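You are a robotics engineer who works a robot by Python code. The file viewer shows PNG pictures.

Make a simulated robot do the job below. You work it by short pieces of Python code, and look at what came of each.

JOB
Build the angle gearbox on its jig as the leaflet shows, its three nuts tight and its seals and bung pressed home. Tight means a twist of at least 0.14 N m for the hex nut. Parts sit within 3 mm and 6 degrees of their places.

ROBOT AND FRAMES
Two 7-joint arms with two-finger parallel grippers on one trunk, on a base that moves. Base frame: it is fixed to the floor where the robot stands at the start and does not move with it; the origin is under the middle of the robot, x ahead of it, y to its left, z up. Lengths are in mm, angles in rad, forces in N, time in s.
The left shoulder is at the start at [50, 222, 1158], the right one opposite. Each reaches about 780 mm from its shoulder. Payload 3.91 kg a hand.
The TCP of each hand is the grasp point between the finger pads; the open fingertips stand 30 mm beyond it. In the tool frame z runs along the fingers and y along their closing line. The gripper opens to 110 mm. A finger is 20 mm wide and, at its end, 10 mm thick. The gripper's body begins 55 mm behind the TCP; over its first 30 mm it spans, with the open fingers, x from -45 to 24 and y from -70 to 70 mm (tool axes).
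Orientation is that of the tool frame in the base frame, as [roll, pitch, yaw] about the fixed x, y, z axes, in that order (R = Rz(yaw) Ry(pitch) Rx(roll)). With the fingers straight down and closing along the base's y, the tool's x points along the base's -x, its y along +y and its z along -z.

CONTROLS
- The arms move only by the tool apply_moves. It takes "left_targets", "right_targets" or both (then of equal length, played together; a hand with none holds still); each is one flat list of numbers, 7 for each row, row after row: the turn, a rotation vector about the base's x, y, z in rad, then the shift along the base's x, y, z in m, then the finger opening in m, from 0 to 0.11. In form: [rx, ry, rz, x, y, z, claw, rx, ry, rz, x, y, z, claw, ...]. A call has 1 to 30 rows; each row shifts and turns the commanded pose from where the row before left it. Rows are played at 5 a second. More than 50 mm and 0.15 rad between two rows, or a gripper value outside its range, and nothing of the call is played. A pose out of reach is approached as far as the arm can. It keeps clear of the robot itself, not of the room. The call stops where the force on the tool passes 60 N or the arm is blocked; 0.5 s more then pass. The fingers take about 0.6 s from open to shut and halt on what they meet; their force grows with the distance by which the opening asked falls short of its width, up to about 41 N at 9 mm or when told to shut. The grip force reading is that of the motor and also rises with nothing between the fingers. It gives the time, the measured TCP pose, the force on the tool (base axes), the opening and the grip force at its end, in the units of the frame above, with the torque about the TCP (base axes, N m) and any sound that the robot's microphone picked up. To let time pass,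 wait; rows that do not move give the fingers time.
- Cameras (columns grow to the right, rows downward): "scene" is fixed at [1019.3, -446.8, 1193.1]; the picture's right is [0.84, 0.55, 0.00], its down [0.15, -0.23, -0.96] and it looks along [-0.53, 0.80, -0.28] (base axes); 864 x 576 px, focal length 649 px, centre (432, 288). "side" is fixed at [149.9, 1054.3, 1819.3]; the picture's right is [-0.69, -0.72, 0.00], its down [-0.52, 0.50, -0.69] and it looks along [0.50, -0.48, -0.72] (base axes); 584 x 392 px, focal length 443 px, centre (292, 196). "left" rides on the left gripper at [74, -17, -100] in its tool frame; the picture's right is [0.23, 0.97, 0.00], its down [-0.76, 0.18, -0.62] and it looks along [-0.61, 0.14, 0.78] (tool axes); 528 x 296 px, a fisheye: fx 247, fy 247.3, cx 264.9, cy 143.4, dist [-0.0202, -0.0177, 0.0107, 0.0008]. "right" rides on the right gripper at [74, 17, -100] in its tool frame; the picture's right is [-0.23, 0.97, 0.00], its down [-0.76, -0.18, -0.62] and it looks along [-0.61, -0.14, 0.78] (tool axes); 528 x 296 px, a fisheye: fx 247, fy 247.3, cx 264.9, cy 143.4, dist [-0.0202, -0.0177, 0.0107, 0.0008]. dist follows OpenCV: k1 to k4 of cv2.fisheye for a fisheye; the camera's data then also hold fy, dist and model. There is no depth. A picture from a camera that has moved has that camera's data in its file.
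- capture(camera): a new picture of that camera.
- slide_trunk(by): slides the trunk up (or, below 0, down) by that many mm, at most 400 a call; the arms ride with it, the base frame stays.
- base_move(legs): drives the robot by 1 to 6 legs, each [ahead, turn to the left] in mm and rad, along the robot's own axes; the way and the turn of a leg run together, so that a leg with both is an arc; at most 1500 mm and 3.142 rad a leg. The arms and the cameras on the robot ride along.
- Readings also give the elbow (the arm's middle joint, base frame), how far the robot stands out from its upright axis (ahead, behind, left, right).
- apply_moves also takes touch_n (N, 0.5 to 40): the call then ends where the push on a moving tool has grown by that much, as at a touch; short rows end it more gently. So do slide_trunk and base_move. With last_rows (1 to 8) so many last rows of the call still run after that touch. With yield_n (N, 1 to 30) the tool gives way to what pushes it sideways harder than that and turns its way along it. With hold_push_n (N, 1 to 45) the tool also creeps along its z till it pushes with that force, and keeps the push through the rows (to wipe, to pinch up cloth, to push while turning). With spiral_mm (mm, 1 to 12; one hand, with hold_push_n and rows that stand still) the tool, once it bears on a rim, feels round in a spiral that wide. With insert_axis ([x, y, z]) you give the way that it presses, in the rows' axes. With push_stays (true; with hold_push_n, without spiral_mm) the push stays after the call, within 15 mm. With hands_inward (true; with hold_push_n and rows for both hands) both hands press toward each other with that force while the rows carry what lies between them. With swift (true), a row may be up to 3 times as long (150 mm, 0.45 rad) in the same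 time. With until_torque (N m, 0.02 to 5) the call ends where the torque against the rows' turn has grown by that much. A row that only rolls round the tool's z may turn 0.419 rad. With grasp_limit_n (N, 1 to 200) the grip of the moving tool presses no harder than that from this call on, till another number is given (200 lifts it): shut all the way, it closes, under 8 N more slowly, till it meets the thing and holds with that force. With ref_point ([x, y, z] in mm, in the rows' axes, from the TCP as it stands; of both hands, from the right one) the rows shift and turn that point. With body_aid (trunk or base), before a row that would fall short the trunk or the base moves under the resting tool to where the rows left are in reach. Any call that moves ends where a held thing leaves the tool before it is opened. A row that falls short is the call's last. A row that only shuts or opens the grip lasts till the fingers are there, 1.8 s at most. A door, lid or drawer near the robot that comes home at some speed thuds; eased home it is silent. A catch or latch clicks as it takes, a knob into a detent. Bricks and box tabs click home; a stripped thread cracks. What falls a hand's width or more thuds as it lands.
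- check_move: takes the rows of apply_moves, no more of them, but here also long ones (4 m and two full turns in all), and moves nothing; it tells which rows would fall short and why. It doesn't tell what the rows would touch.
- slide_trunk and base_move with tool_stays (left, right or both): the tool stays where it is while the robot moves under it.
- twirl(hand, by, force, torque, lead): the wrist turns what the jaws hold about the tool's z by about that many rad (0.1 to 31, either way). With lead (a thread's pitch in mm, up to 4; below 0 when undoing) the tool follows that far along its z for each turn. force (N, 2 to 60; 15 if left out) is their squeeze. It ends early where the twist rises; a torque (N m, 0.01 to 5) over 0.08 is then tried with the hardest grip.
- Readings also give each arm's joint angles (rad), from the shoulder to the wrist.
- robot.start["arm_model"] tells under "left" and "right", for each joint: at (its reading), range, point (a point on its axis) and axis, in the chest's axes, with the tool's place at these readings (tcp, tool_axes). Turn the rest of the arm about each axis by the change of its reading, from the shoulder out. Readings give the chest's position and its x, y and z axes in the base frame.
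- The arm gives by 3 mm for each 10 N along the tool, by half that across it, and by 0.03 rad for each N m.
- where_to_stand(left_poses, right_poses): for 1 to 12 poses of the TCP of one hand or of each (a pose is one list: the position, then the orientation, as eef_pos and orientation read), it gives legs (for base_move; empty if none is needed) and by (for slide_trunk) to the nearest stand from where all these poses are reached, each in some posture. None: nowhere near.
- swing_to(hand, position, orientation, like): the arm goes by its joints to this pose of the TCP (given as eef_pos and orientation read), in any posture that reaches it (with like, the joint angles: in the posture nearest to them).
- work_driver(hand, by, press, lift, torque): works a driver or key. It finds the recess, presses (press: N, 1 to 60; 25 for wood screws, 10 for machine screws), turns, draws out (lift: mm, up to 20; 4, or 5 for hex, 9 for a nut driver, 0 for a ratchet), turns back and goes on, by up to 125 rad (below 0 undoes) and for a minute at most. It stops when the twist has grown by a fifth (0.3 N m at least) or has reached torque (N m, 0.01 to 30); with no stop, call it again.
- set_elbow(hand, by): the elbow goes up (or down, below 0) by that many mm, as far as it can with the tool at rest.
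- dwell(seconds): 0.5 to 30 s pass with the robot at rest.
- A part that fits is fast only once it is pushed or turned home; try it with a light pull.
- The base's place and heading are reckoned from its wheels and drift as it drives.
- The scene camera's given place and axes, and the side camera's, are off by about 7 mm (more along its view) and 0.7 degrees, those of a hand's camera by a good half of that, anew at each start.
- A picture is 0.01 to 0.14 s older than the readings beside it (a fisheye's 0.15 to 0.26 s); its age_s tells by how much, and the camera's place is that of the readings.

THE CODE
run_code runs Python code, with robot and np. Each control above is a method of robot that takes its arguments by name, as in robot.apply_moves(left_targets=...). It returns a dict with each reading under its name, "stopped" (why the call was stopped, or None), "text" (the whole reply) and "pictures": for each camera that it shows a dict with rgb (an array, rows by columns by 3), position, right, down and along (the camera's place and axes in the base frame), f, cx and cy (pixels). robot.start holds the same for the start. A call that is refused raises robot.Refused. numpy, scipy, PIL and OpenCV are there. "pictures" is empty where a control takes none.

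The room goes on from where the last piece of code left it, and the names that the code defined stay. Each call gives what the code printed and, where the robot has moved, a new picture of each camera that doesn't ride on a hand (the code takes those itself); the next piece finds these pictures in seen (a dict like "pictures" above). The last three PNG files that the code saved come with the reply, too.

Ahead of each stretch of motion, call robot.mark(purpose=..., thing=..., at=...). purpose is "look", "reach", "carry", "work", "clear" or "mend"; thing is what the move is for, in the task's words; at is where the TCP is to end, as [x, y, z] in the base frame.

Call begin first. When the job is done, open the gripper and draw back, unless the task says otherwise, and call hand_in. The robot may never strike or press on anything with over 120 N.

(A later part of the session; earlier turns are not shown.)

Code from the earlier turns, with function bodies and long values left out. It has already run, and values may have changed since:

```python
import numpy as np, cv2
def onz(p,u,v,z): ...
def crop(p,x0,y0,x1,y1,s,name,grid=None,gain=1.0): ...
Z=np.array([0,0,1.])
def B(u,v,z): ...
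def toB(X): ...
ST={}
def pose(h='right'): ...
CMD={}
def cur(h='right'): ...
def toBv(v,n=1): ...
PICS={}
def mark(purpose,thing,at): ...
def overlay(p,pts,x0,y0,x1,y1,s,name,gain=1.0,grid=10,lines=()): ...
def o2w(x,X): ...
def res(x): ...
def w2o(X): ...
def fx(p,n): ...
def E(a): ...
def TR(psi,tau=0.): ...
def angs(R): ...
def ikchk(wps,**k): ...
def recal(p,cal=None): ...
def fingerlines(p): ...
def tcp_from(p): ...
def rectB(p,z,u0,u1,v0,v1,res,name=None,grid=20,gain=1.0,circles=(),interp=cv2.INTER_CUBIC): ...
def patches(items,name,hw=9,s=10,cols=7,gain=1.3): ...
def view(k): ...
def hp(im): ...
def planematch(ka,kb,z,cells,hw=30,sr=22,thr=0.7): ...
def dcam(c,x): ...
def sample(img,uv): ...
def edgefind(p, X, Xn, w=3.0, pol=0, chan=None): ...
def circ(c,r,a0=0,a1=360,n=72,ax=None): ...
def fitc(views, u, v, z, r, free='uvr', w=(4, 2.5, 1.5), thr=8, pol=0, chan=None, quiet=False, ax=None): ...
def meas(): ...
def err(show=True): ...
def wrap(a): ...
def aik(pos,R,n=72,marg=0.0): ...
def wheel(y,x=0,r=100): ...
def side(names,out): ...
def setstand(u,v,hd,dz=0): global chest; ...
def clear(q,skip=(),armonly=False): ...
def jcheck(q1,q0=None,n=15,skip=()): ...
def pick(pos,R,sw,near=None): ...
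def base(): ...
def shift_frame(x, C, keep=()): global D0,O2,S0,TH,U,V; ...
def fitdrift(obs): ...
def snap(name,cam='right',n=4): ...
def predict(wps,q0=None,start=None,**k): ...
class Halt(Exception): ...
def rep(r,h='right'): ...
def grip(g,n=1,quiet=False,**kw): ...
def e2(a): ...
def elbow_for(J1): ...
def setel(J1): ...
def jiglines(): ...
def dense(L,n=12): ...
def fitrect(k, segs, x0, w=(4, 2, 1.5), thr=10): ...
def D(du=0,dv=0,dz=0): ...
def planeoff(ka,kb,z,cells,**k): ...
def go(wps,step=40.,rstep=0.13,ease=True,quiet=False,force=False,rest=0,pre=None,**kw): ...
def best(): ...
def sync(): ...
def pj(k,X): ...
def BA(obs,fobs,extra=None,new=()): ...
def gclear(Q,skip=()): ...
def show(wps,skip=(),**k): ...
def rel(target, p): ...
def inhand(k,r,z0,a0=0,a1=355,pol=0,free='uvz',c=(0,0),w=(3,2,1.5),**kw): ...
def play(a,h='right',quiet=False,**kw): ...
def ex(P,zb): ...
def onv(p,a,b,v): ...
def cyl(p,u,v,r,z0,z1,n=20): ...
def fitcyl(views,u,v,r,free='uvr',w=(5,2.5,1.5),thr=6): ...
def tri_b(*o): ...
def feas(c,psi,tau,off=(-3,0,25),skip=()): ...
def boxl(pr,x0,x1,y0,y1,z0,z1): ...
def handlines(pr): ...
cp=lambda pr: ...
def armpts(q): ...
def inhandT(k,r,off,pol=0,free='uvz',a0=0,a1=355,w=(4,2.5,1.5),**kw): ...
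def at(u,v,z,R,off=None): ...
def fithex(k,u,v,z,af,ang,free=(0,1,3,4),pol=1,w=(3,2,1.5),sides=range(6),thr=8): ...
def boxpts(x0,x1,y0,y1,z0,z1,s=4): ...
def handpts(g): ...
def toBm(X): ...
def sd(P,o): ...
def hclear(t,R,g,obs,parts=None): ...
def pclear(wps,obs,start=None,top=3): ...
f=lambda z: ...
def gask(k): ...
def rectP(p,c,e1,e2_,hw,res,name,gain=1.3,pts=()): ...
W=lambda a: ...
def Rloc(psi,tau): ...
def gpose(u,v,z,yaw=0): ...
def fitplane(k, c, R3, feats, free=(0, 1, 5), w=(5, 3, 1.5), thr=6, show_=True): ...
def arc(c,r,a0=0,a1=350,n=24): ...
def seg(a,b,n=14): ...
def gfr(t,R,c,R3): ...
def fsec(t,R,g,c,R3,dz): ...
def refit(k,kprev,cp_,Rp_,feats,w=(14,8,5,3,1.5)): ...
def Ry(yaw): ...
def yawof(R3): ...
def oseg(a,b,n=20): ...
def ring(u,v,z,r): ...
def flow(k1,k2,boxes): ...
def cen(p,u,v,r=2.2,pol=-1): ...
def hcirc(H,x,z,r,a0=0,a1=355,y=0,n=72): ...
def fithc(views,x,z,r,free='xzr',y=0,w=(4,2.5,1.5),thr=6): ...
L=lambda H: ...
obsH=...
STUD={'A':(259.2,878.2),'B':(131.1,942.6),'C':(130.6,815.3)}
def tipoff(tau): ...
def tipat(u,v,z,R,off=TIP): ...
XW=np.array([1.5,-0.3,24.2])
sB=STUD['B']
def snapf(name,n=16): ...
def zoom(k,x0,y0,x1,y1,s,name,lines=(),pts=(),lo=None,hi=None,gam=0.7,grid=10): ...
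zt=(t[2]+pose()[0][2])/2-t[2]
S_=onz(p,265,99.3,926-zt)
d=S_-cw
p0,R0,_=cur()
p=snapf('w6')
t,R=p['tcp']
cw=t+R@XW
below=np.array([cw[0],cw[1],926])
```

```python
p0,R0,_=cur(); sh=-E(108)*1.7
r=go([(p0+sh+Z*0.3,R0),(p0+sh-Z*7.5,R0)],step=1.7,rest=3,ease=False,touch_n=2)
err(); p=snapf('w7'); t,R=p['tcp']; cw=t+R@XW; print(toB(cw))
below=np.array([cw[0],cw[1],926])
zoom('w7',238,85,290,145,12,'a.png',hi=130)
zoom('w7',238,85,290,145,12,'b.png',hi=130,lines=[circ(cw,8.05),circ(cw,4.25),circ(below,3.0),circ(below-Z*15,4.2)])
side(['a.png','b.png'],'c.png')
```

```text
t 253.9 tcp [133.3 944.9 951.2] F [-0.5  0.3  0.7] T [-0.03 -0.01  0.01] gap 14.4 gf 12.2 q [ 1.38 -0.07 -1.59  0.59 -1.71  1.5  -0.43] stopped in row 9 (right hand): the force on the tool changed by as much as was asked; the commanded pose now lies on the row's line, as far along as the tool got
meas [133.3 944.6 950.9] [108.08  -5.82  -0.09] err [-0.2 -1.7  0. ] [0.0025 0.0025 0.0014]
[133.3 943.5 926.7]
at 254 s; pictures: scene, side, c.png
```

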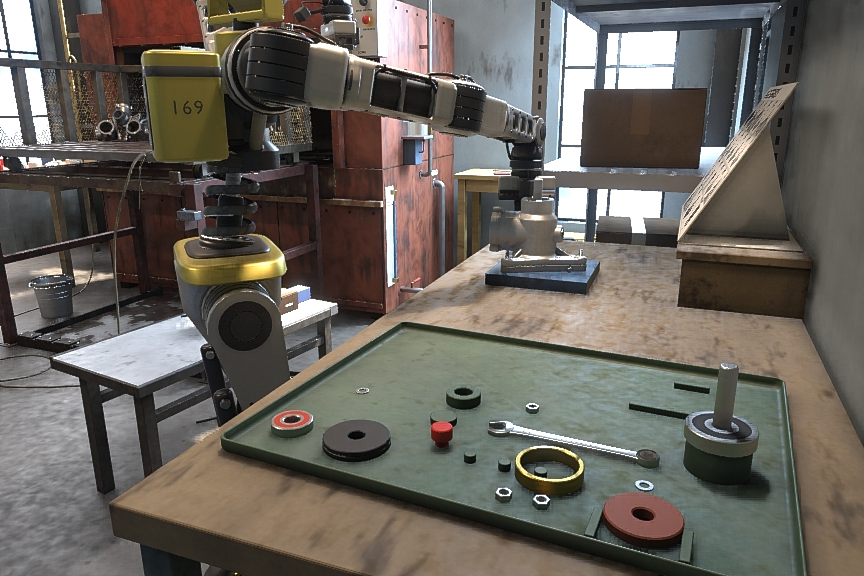

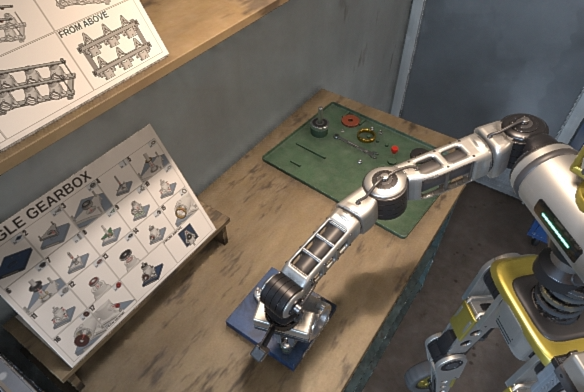

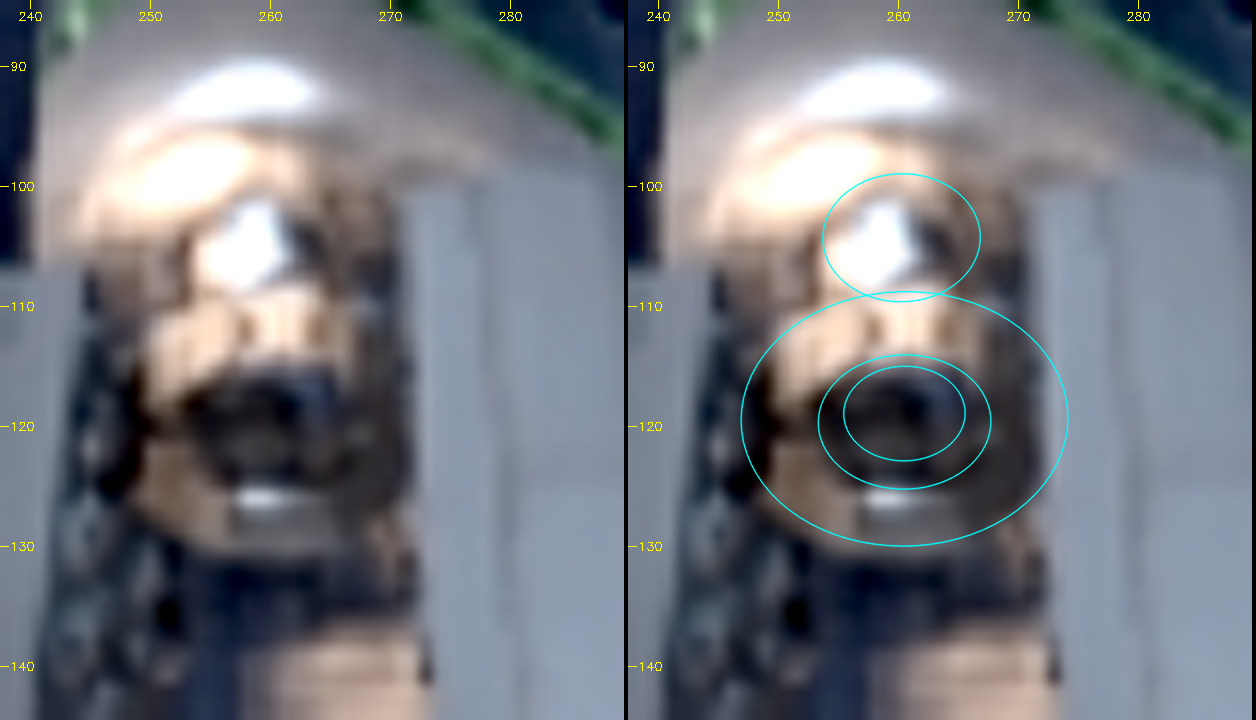

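```python
print(r['text'])
FL=[(275,88,300,99),(225,84,250,104),(240,70,290,95)]
flow_=lambda a,b:None
def flow(k1,k2,boxes,m=10):
    g=lambda k:np.sqrt(view(k)['rgb'].astype(np.float32).mean(2))
    a,b=g(k1),g(k2); out=[]
    for (x0,y0,x1,y1) in boxes:
        T=a[y0:y1,x0:x1]; S=b[max(y0-m,0):y1+m,x0-m:x1+m]; c=cv2.matchTemplate(S,T,cv2.TM_CCOEFF_NORMED); j,i=np.unravel_index(c.argmax(),c.shape)
        f=lambda l,c0,r:0.5*(l-r)/(l-2*c0+r)
        dx=i-m+(f(c[j,i-1],c[j,i],c[j,i+1]) if 0<i<c.shape[1]-1 else 0); dy=j-(y0-max(y0-m,0))+(f(c[j-1,i],c[j,i],c[j+1,i]) if 0<j<c.shape[0]-1 else 0)
        out.append((round(float(dx),2),round(float(dy),2),round(float(c.max()),2)))
    print(out)
flow('w6','w7',[(235,65,295,96),(180,135,218,175)])
for k in('w5','w6','w7'): zoom(k,215,60,305,150,6,k+'.png',hi=150)
side(['w5.png','w6.png','w7.png'],'c.png')
```

```text
clock: 253.9
left_eef_pos: [44.6, 717.4, 1260.7]
left_orientation: [3.141, 0.002, -2.18]
left_wrist_force: [0.4, -0.1, -0.4]
left_wrist_torque: [0.01, -0.01, 0.0]
left_finger_gap: 109.9
left_grip_force: 0.0
left_joint angles: [0.105, 2.18, 0.417, 2.133, -0.782, 1.627, -2.454]
left_elbow: [-228.9, 625.4, 1421.2]
right_eef_pos: [479.3, 763.7, 951.2]
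right_orientation: [-3.139, 0.101, 2.06]
right_wrist_force: [-0.5, 0.2, 0.7]
right_wrist_torque: [-0.03, -0.02, 0.01]
right_finger_gap: 14.4
right_grip_force: 12.2
right_joint angles: [1.382, -0.07, -1.592, 0.586, -1.709, 1.504, -0.428]
right_elbow: [464.4, 494.7, 1188.1]
right joints allow a turn about the tool's z of: [3.316, -2.443]
trunk travel left (down, up): [-485.0, -3.0]
robot x, y, heading: [123.5, 320.1, 0.966]
stands out: [646.0, 293.0, 537.0, 293.0]
chest position: [123.8, 321.1, 1242.8]
chest axes: [[0.5718, 0.8204, 0.0001], [-0.8204, 0.5718, 0.0], [-0.0001, -0.0001, 1.0]]
stops so far: 1
stopped in row 9 (right hand): the force on the tool changed by as much as was asked; the commanded pose now lies on the row's line, as far along as the tool got
[(-2.36, -2.13, 0.95), (-1.41, -2.18, 0.96)]
at 254 s; pictures: c.png
```

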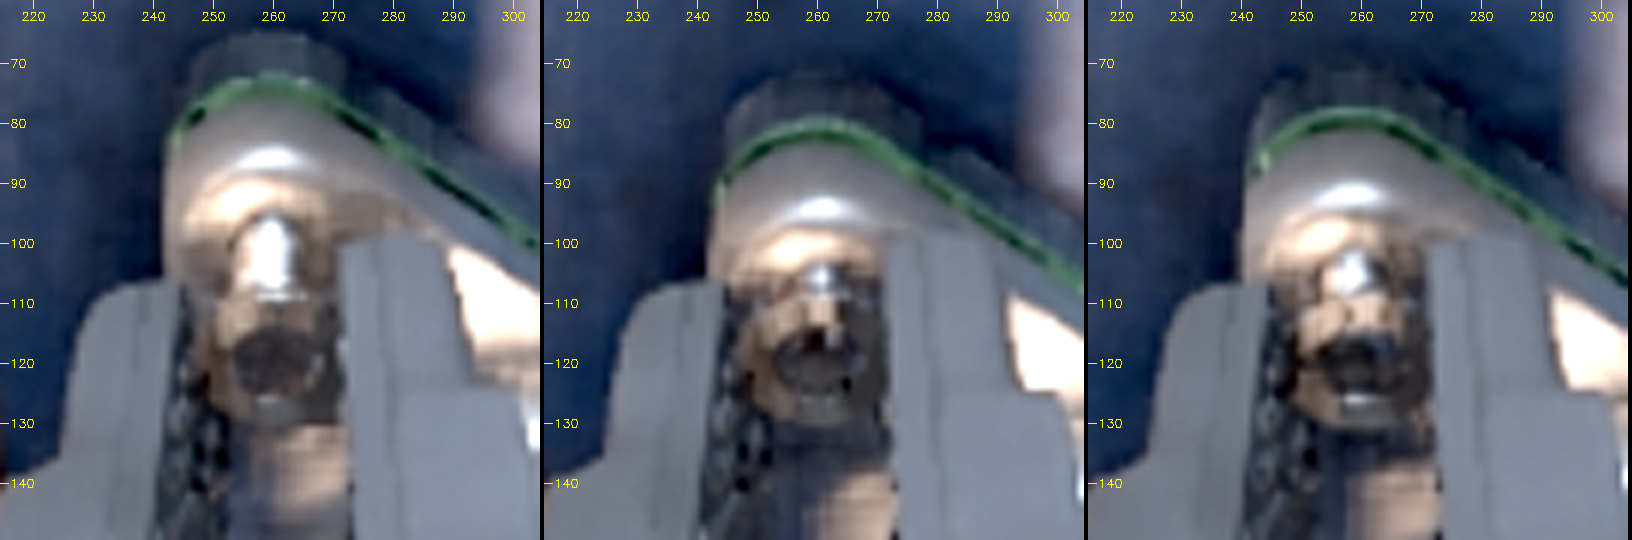

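```python
p0,R0,_=cur(); sh=D(-1.0,-0.4,0)
r=go([(p0+sh-Z*1,R0),(p0+sh-Z*8.5,R0)],step=2.0,ease=False,touch_n=4)
err(); p=snapf('w8'); t,R=p['tcp']; cw=t+R@XW; print(toB(cw))
zoom('w8',215,60,305,150,8,'a.png',hi=150)
```

```text
t 255.9 tcp [132.6 942.7 943.9] F [-1.3 -1.6 -0.6] T [-0.02  0.02  0.02] gap 14.4 gf 11.8 q [ 1.37 -0.07 -1.6   0.58 -1.71  1.49 -0.43] stopped in row 5 (right hand): the force on the tool changed by as much as was asked; the commanded pose now lies on the row's line, as far along as the tool got
meas [133.6 942.3 944.8] [108.11  -5.91  -0.28] err [ 1.  -3.6  1.1] [0.0001 0.0051 0.0019]
[133.5 941.3 920.6]
at 256 s; pictures: scene, side, a.png
```

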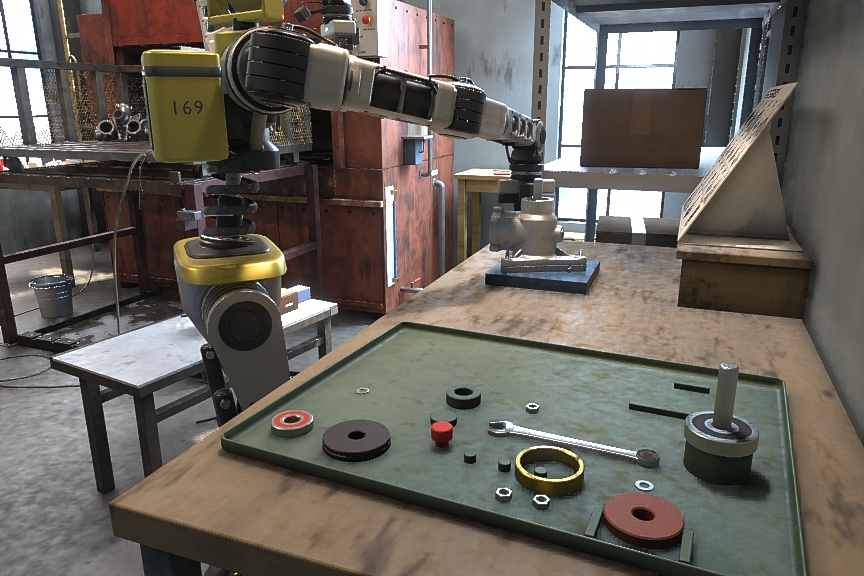

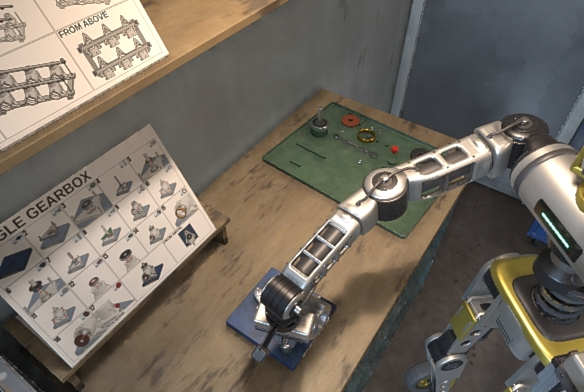

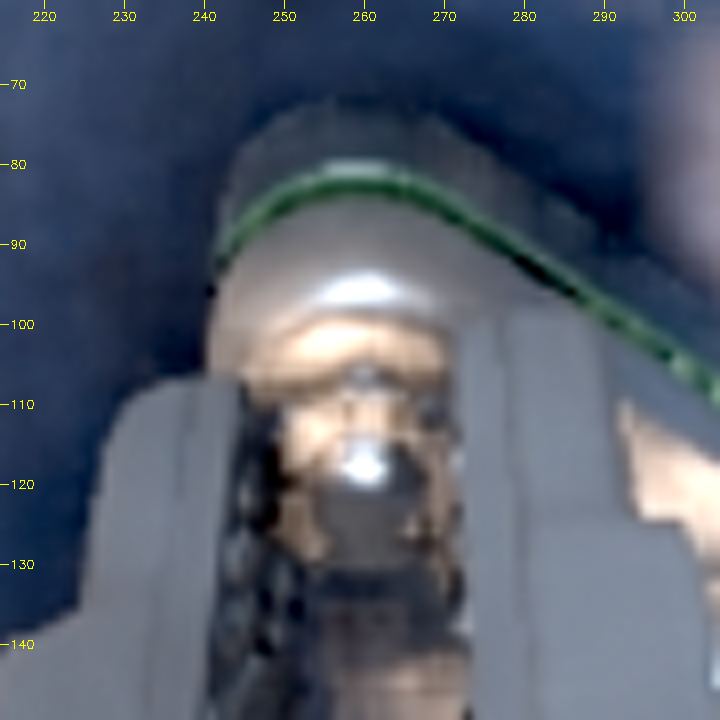

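```python
p0,R0,_=cur()
mark('clear','washer',p0+Z*20)
r=play([[0,0,0,0,0,0,0.022]])
r=go([(p0+Z*20+D(-1,2,0),R0,24)],step=12,rest=2)
p=snapf('w9'); zoom('w9',215,50,305,140,8,'a.png',hi=190)
print(err())
```

```text
t 256.4 tcp [132.8 943.1 945. ] F [ 0.2 -0.1 -0.3] T [0.   0.02 0.01] gap 22.5 gf 0.0 q [ 1.38 -0.07 -1.6   0.58 -1.71  1.5  -0.43] 
t 257.4 tcp [131.7 945.7 965.2] F [ 1.1  0.3 -0.4] T [-0.01 -0.02  0.  ] gap 24.4 gf 0.0 q [ 1.41 -0.05 -1.59  0.63 -1.7   1.53 -0.4 ] 
meas [131.7 944.7 964.8] [108.1   -5.9   -0.14] err [ 0.  -3.2  1. ] [0.0009 0.0028 0.0017]
(array([ 0.56321479, -3.14155842,  1.03442223]), array([0.00040619, 0.00288576, 0.00166948]))
at 257 s; pictures: scene, side, a.png
```

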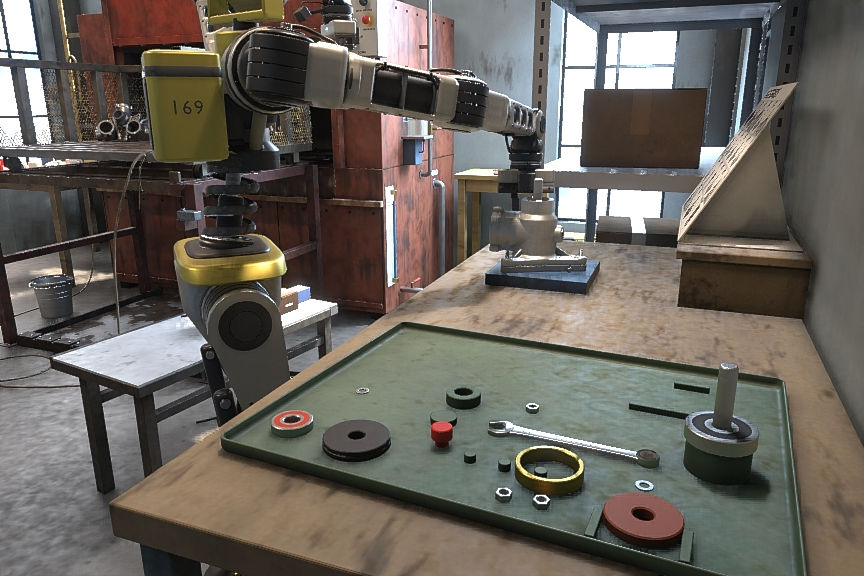

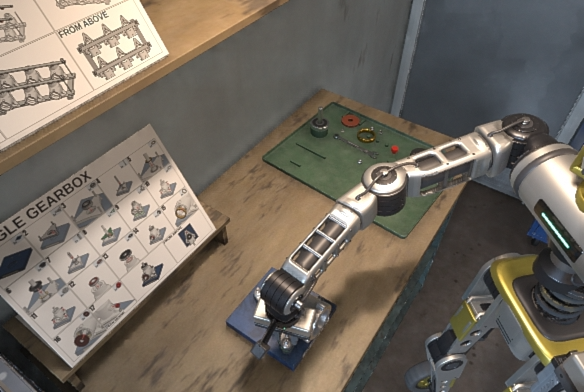

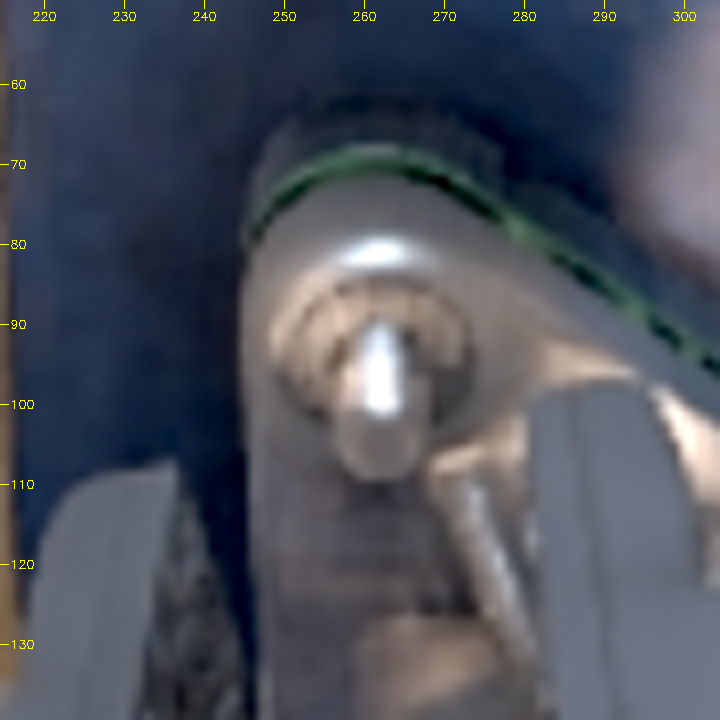

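```python
xs=fitc(['s_h7'],113,267,865.6,8,'uv',w=(3,2,1.5),pol=-1)
xs2=fitc(['s_h7'],426.6,189,865.6,8,'uv',w=(3,2,1.5),pol=-1)
xs1=fitc(['s_h7'],266,174,872,8,'uv',w=(3,2,1.5),pol=-1)
p0,R0,_=cur(); sync(); p0,R0,_=cur()
RW=TR(55,0); W3=xs[:2]
w=[(B(124,952,1015),TR(108,-6),24),(B(110,905,1062),TR(106,-4),26),(B(150,770,1066),TR(98,-2),28),(B(235,540,1020),TR(78,0),30),(B(165,320,965),TR(60,0),30),(B(W3[0]+1,W3[1]+1,864+30+18),RW,30)]
pclear(w,obsH,top=4); show(w)
```

```text
{'u': 110.26, 'v': 273.17, 'z': 865.6, 'r': 8.0} n 26 med 0.43 inl 0.58
{'u': 426.99, 'v': 186.11, 'z': 865.6, 'r': 8.0} n 72 med 0.11 inl 1.0
{'u': 266.18, 'v': 174.56, 'z': 872.0, 'r': 8.0} n 72 med 0.1 inl 1.0
[(8.0, 'f-', 'lugL', [131.0, 948.0, 972.0]), (10.1, 'f-', 'boss', [131.0, 948.0, 972.0]), (15.9, 'f+', 'neck', [116.0, 868.0, 1064.0]), (16.6, 'box', 'neck', [131.0, 948.0, 972.0])]
rows 21 worst 0.1 arm clear (74, 'jshaft') qend [ 1.26  2.33 -2.06  2.17 -1.82  0.86 -0.3 ] margin [1.42 0.23 0.51 0.34 1.04 0.31 2.6 ] maxwd 570 elbow z 1207
   hand clear (3, 'jboss')
at 257 s; pictures: none, as the robot has not moved
```

```python
g=toB(onz(view('s_h7'),362.2,390.1,865.3)); print(g)
xs=fitc(['s_h7'],g[0],g[1],865.3,8,'uv',w=(2,1.5),pol=-1,thr=4); W3=xs[:2]
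w[-1]=(B(W3[0]+1,W3[1]+1,864+30+18),RW,30)
mark('reach','washer',B(*W3,894))
r=go(w,step=42,rest=3)
err(); p=snapf('w10',6)
x=fitc(['w10'],*W3,865.6,8.05,'uv',w=(8,4,2,1.5),pol=-1,thr=4)
x=fitc(['w10'],*x[:2],865.6,8.05,'uvz',w=(2,1.5),pol=-1,thr=4)
zoom('w10',200,50,330,150,7,'a.png',lines=[circ(B(*x[:3]),x[3])],hi=220)
```

```text
[ 97.8 275.1 865.3]
{'u': 97.42, 'v': 275.59, 'z': 865.3, 'r': 8.0} n 70 med 0.09 inl 0.94
t 262.4 tcp [ 97.8 279.  910.6] F [0.5 0.5 0.8] T [0.04 0.03 0.04] gap 29.3 gf 0.0 q [ 1.25  2.35 -2.08  2.21 -1.86  0.85 -0.27] 
meas [ 97.4 277.3 912.2] [55.22 -0.01 -0.35] err [-1.   0.7  0.2] [0.0033 0.0051 0.0039]
{'u': 97.29, 'v': 274.87, 'z': 865.6, 'r': 8.05} n 72 med 0.25 inl 0.99
{'u': 95.95, 'v': 273.67, 'z': 862.49, 'r': 8.05} n 72 med 0.16 inl 0.99
at 262 s; pictures: scene, side, a.png
```

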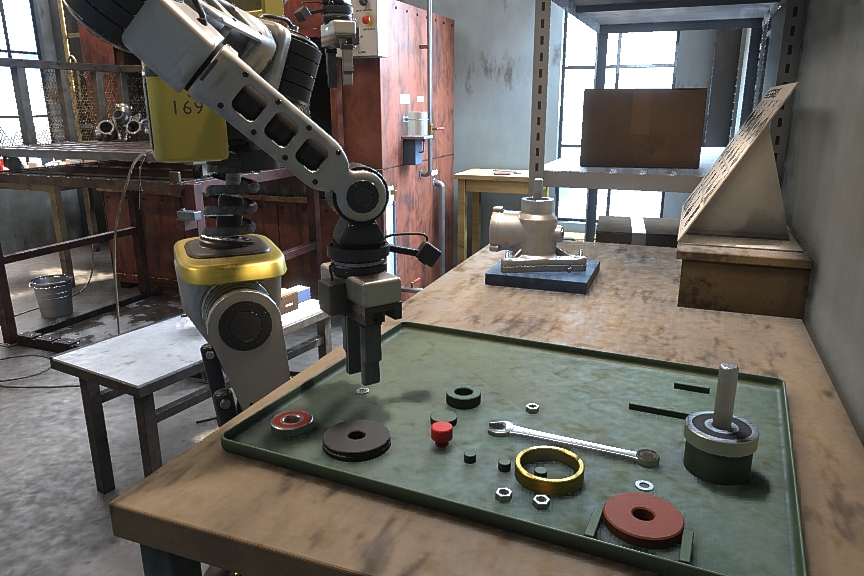

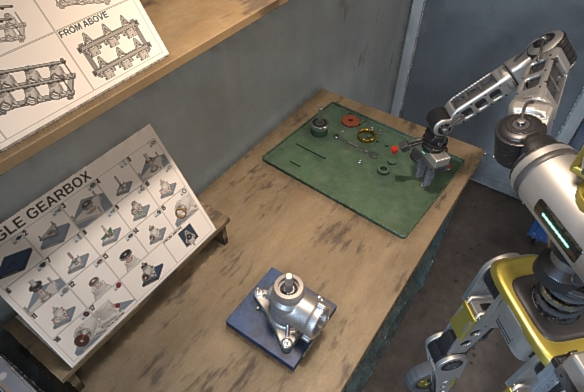

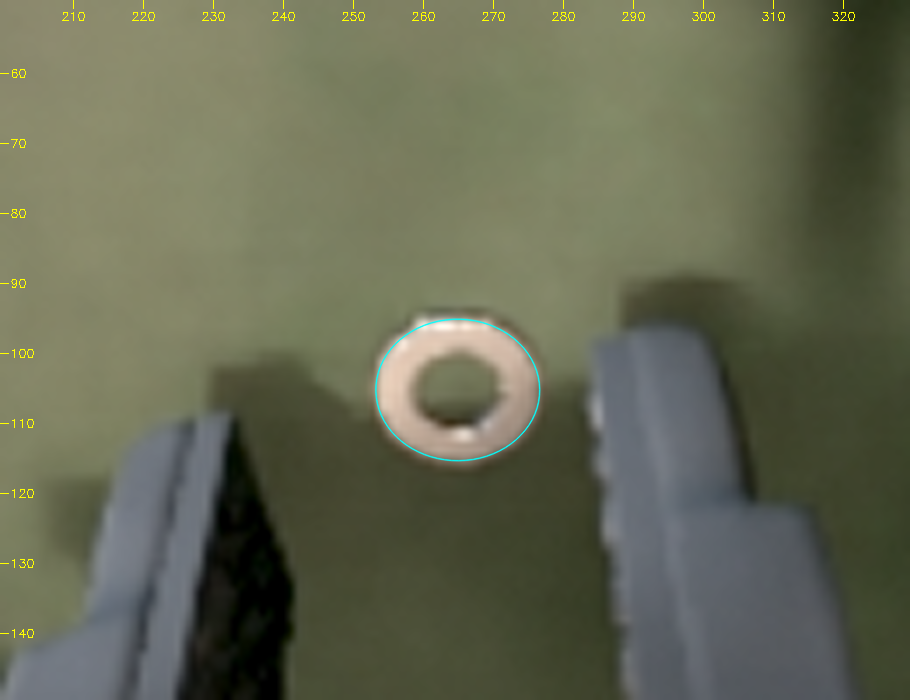

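```python
r=go([(B(97.5,274.6,899),RW,23),(B(97.5,274.6,890),RW,23)],step=4,ease=False,touch_n=3)
err(); p=snapf('w11',6)
X,x=inhandT('w11',8.05,(0,0,28.4),pol=-1,free='uv',w=(6,3,1.5),thr=4)
X,x=inhandT('w11',8.05,X,pol=-1,free='uvz',w=(2,1.5),thr=4)
zoom('w11',215,70,315,150,9,'a.png',lines=[circ(B(*x[:3]),x[3])],hi=220)
```

```text
t 264.2 tcp [ 99.3 276.9 894.8] F [0.5 0.3 0. ] T [-0.03  0.01 -0.05] gap 23.5 gf 0.0 q [ 1.27  2.31 -2.14  2.17 -1.89  0.81 -0.25] stopped in row 6 (right hand): the force on the tool changed by as much as was asked; the commanded pose now lies on the row's line, as far along as the tool got
meas [ 98.8 274.4 895.5] [55.24  0.   -0.14] err [ 1.1 -0.7  0.5] [0.0014 0.002  0.0042]
{'u': 98.17, 'v': 275.61, 'z': 867.14, 'r': 8.05} n 72 med 0.29 inl 0.96
   in tool [ 0.62 -1.15 28.4 ]
{'u': 96.91, 'v': 274.55, 'z': 864.65, 'r': 8.05} n 72 med 0.16 inl 0.93
   in tool [-0.96 -1.57 30.89]
at 264 s; pictures: scene, side, a.png
```

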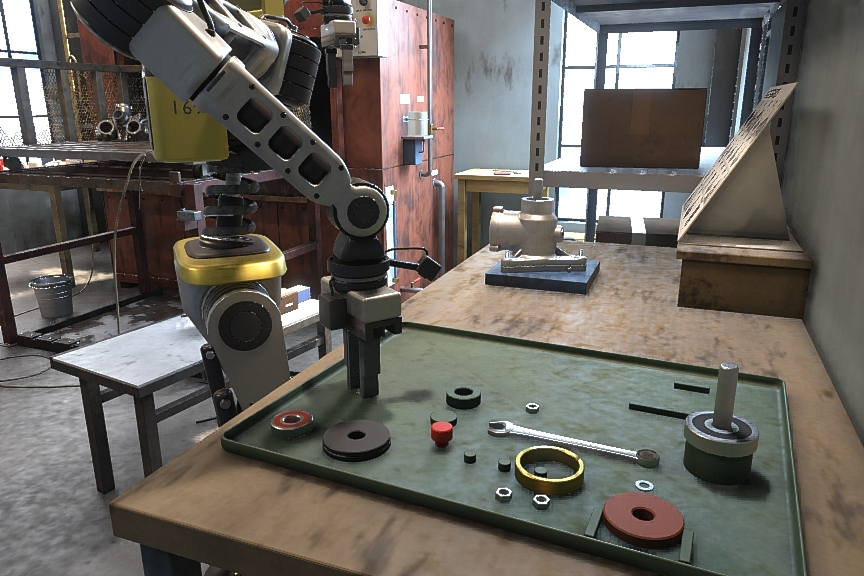

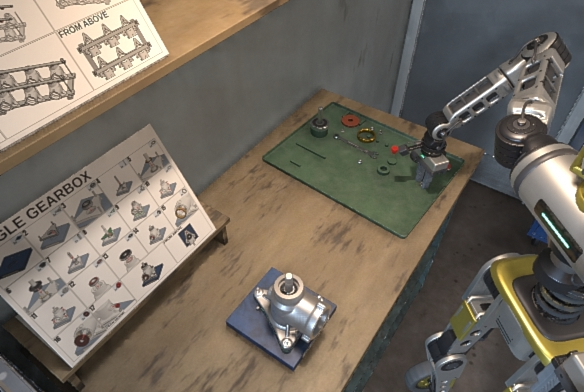

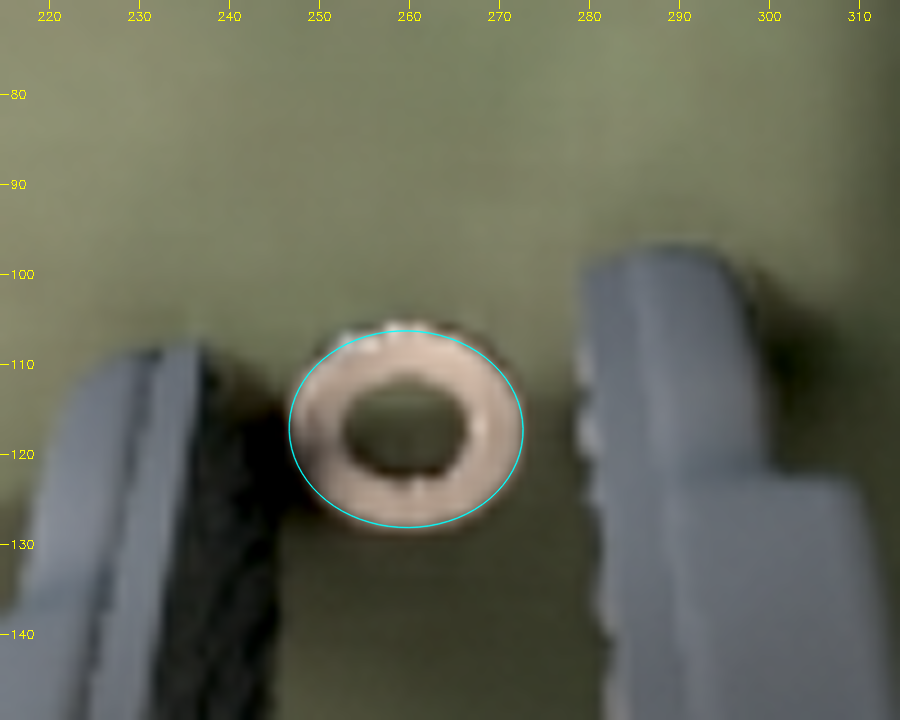

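```python
r=play([[0,0,0,0,0,0,0.0225]]*2+[[0,0,0,0,0,0,0.012]]*2,hold_push_n=3)
print(r['text'].split('\n')[-1])
if ST['right_finger_gap']>13.2:
    p0,R0=pose(); CMD['right']=(p0,RW)
    mark('carry','washer',B(*STUD['A'],946))
    r=go([(p0+Z*6,RW),(p0+Z*24,RW)],step=7,rest=2)
p=snapf('w12',6)
X,x=inhandT('w12',8.05,(0,-0.4,28.6),pol=-1,free='uv',w=(6,3,1.5),thr=4)
zoom('w12',215,70,315,150,9,'a.png',lines=[circ(B(*x[:3]),x[3])],hi=220); err()
```

```text
t 265.6 tcp [ 99.3 276.7 895.3] F [ 1.5 -2.1  3. ] T [-0.05 -0.06  0.03] gap 12.7 gf 1.5 q [ 1.26  2.32 -2.14  2.17 -1.9   0.8  -0.25] 
stops so far: 1
{'u': 98.76, 'v': 273.18, 'z': 868.0, 'r': 8.05} n 32 med 0.62 inl 0.47
   in tool [-1.68  0.87 28.6 ]
meas [ 99.  275.  896.6] [55.22  0.08 -0.01] err [-0.3 -1.6  1.3] [0.0007 0.0004 0.0009]
at 266 s; pictures: scene, side, a.png
```

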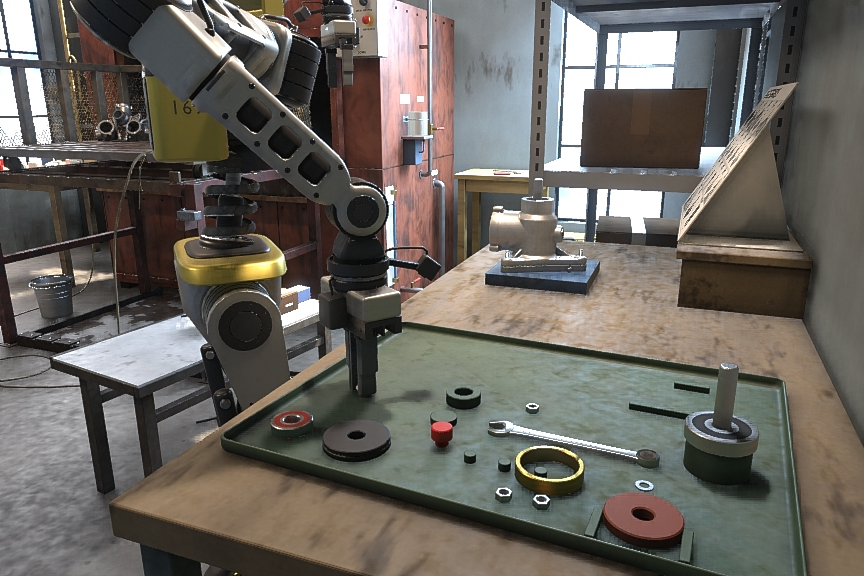

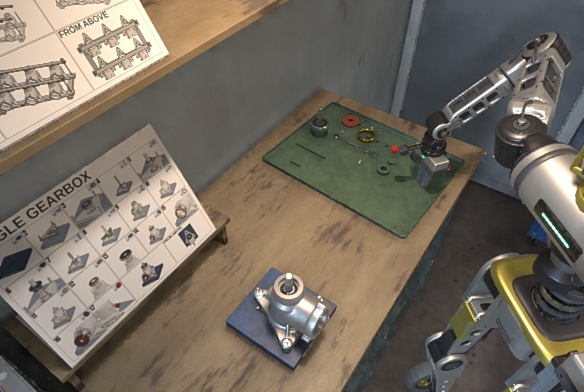

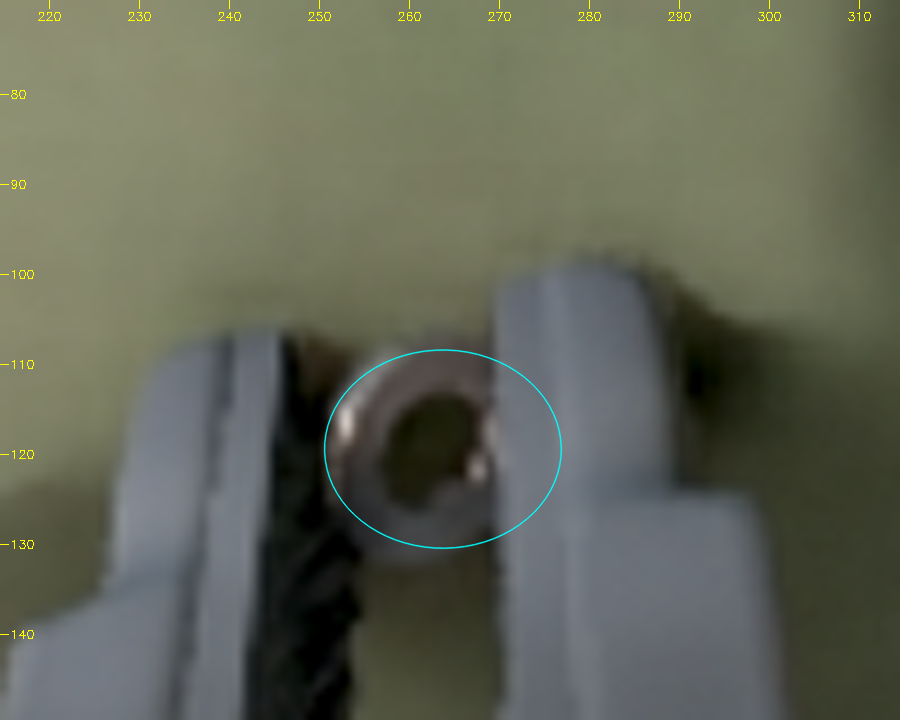

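```python
mark('mend','washer',pose()[0])
r=play([[0,0,0,0,0,0,0.020]]*3)
p=snapf('w13',6)
X,x=inhandT('w13',8.05,(0,-0.4,28.6),pol=-1,free='uv',w=(6,3,1.5),thr=4)
zoom('w13',215,70,315,150,9,'a.png',lines=[circ(B(*x[:3]),x[3])],hi=220); err()
s=snap('s_w13','scene',n=8); crop(s,335,345,400,410,12,'b.png',10,1.3)
```

```text
t 266.4 tcp [ 98.7 275.3 894.7] F [ 0.4  0.1 -0.2] T [-0.01  0.   -0.01] gap 19.7 gf 0.0 q [ 1.27  2.31 -2.15  2.17 -1.9   0.8  -0.25] 
{'u': 96.49, 'v': 277.27, 'z': 867.7, 'r': 8.05} n 72 med 0.28 inl 0.9
   in tool [ 0.76 -1.42 28.6 ]
meas [ 97.2 275.8 896.3] [55.2   0.09 -0.04] err [-2.  -0.9  1. ] [0.0012 0.0008 0.0005]
at 266 s; pictures: scene, side, a.png, b.png
```

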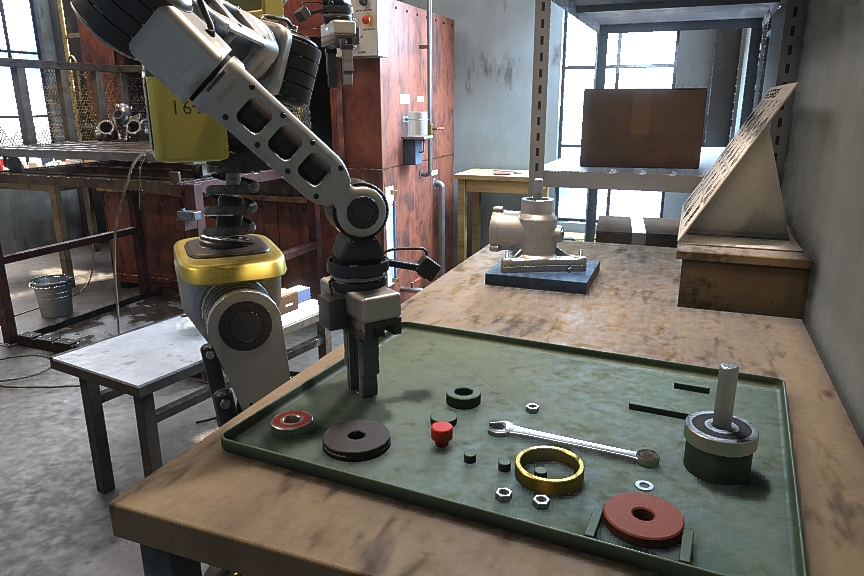

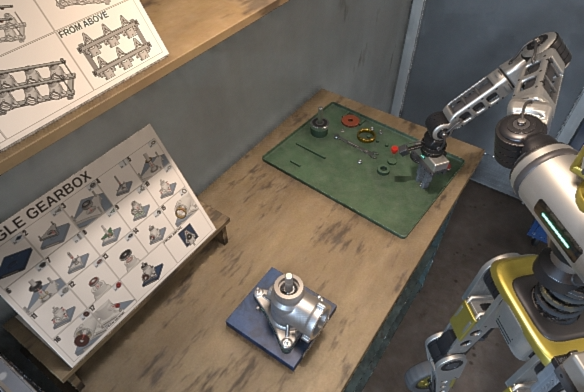

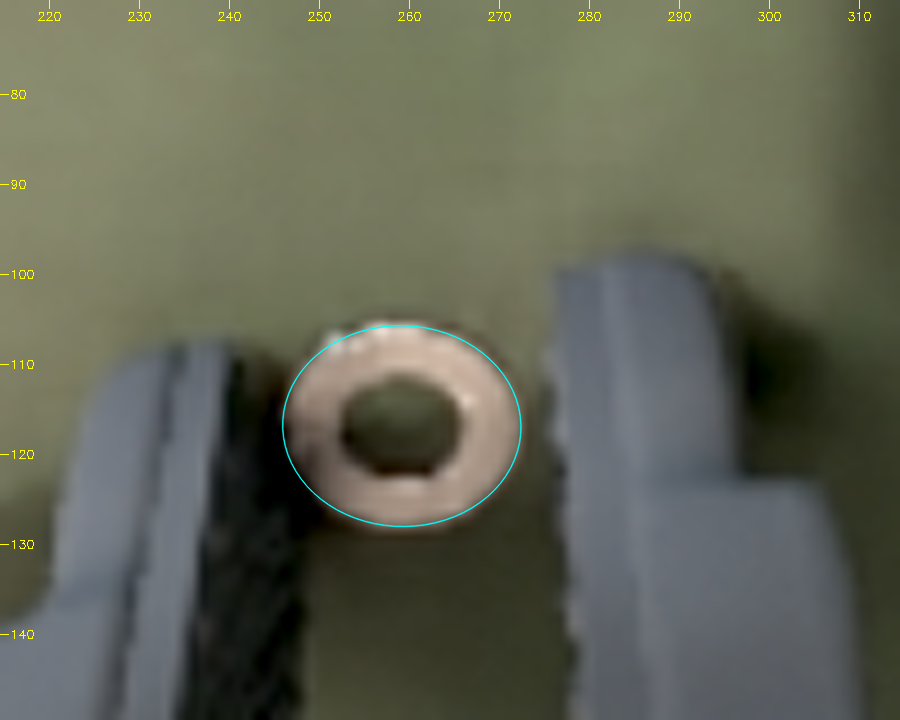

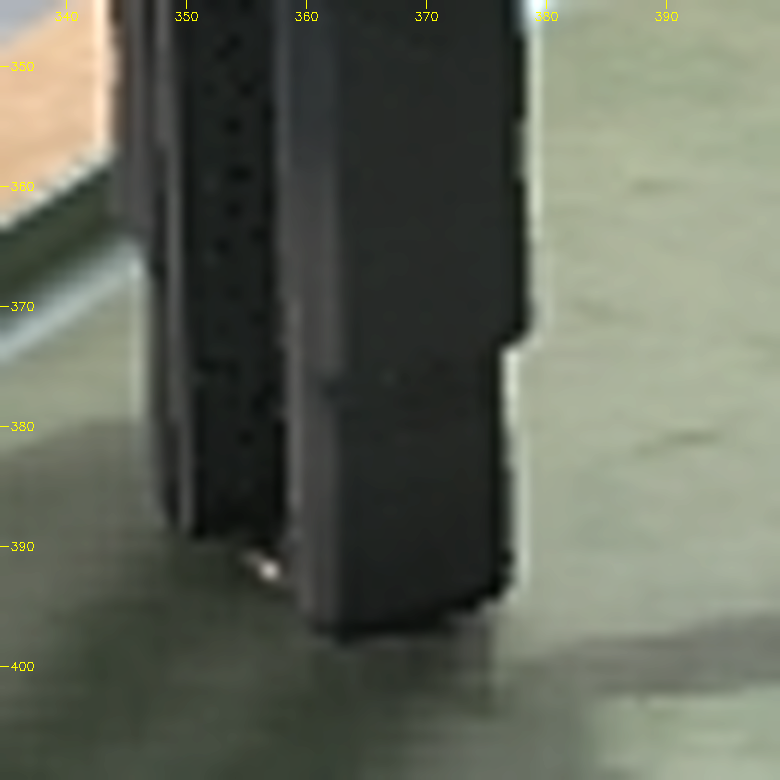

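```python
sync(); p0,R0,_=cur()
r=play([[0,0,0,*(-R0[:,1]*0.001),0.020],[0,0,0,0,0,-0.0012,0.020],[0,0,0,0,0,-0.0012,0.020],[0,0,0,0,0,0,0.020],[0,0,0,0,0,0,0.020],[0,0,0,0,0,0,0.020]])
p=snapf('w14',6)
X,x=inhandT('w14',8.05,(0,-0.4,28.6),pol=-1,free='uv',w=(6,3,1.5),thr=4)
flow('w13','w14',[(244,103,274,131)]); err()
```

```text
t 267.6 tcp [ 98.1 276.3 894.1] F [-2.3 -1.5  6.8] T [-0.04  0.01 -0.01] gap 19.7 gf 0.1 q [ 1.27  2.31 -2.15  2.17 -1.9   0.8  -0.24] 
{'u': 98.0, 'v': 276.18, 'z': 865.22, 'r': 8.05} n 72 med 0.26 inl 0.93
   in tool [ 0.95 -0.36 28.6 ]
[(1.54, -0.45, 0.95)]
meas [ 97.7 275.2 893.8] [55.3  -0.02  0.02] err [ 0.2 -1.   0.9] [-0.0015  0.0006  0.002 ]
at 268 s; pictures: scene, side
```

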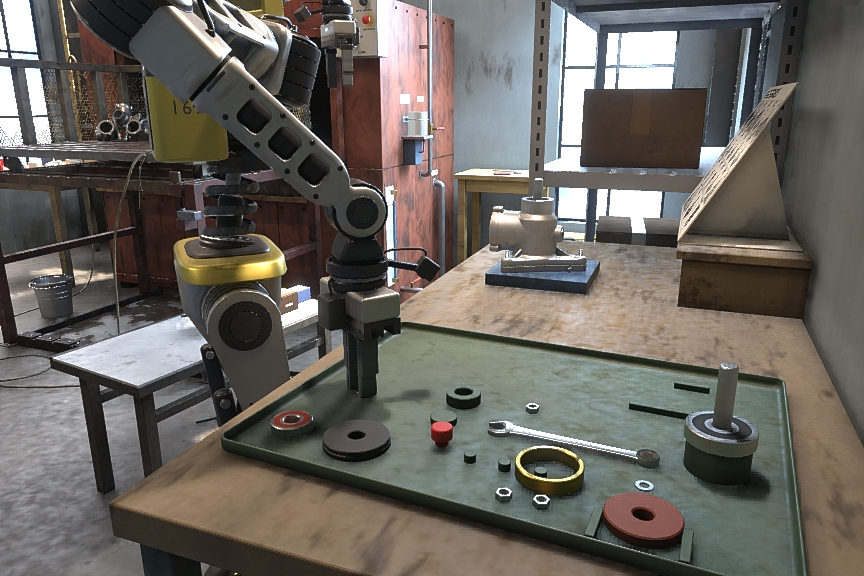

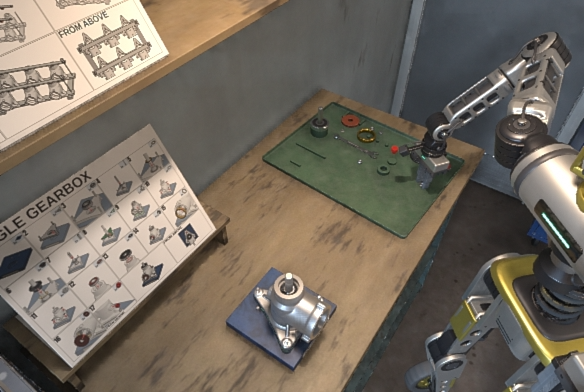

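```python
r=play([[0,0,0,0,0,0,0.0125]]*3,grasp_limit_n=6)
p=snapf('w15',6)
X,x=inhandT('w15',8.05,(0,-0.4,28.6),pol=-1,free='uv',w=(6,3,1.5),thr=4)
zoom('w15',215,70,315,150,9,'a.png',lines=[circ(B(*x[:3]),x[3])],hi=220); err()
```

```text
t 268.9 tcp [ 98.5 276.6 894.1] F [ 0.2 -0.   6. ] T [0.05 0.04 0.03] gap 14.4 gf 4.8 q [ 1.27  2.31 -2.15  2.18 -1.91  0.8  -0.24] 
{'u': 97.94, 'v': 275.29, 'z': 865.18, 'r': 8.05} n 53 med 0.3 inl 0.7
   in tool [-0.26 -0.13 28.6 ]
meas [ 98.2 275.5 893.8] [55.36 -0.01  0.08] err [ 0.6 -0.7  0.8] [-0.0019 -0.0004  0.0031]
at 269 s; pictures: scene, side, a.png
```

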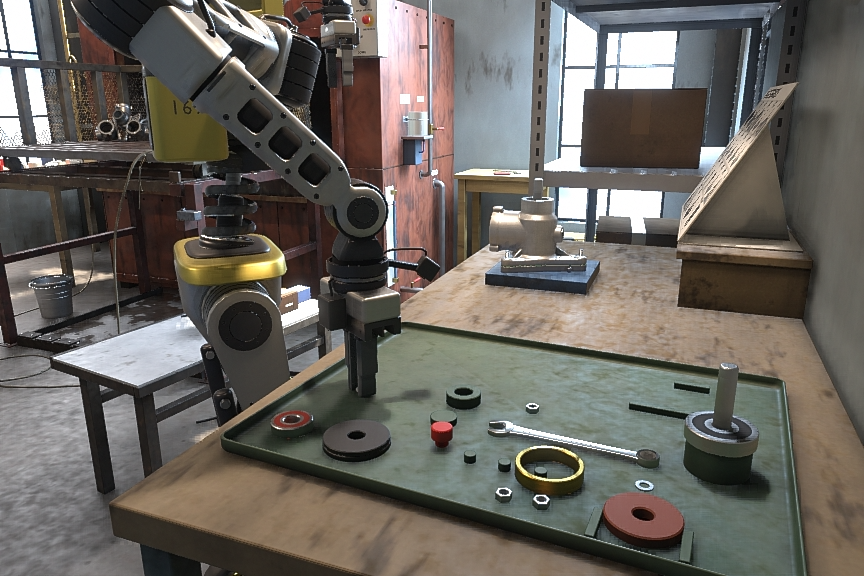

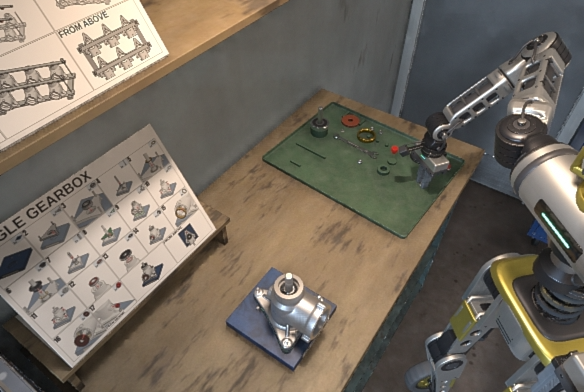

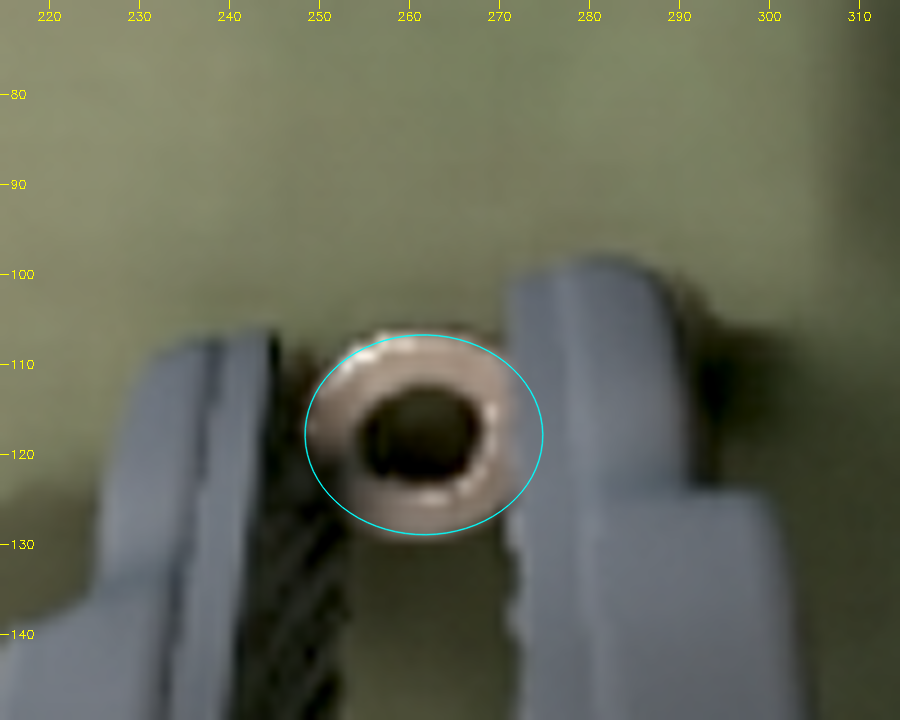

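```python
p0,R0,_=cur()
mark('carry','washer',B(*STUD['A'],946))
r=go([(p0+Z*6,R0),(p0+Z*26,R0)],step=8,rest=2)
p=snapf('w16',8); t,R=p['tcp']
WF=[arc((0,0),8.0,n=48),arc((0,0),4.3,n=36)]
cw,Rw,L=fitplane('w16',t+R@np.array([0,-0.3,28.6]),Ry(55),WF,free=(0,1,3,4),w=(3,2,1.5),thr=4)
print(R.T@(cw-t),R.T@Rw[:,2])
zoom('w16',215,70,315,150,9,'a.png',lines=L,hi=220); err()
```

```text
t 270.2 tcp [ 98.5 276.6 918. ] F [ 0.3 -1.1 -1.1] T [-0.   -0.01  0.  ] gap 14.5 gf 4.9 q [ 1.22  2.37 -2.05  2.22 -1.84  0.84 -0.28] 
plane w16 [-0.26  0.13  0.  ] [7.59 1.78 0.  ] 73 0.21 0.85
[-0.26003537 -0.43053922 28.59977721] [ 0.03092648  0.1325998  -0.99068706]
meas [ 98.  276.2 918.8] [55.27  0.04  0.03] err [ 0.5  0.  -0.1] [-0.0008 -0.0001  0.0015]
at 270 s; pictures: scene, side, a.png
```

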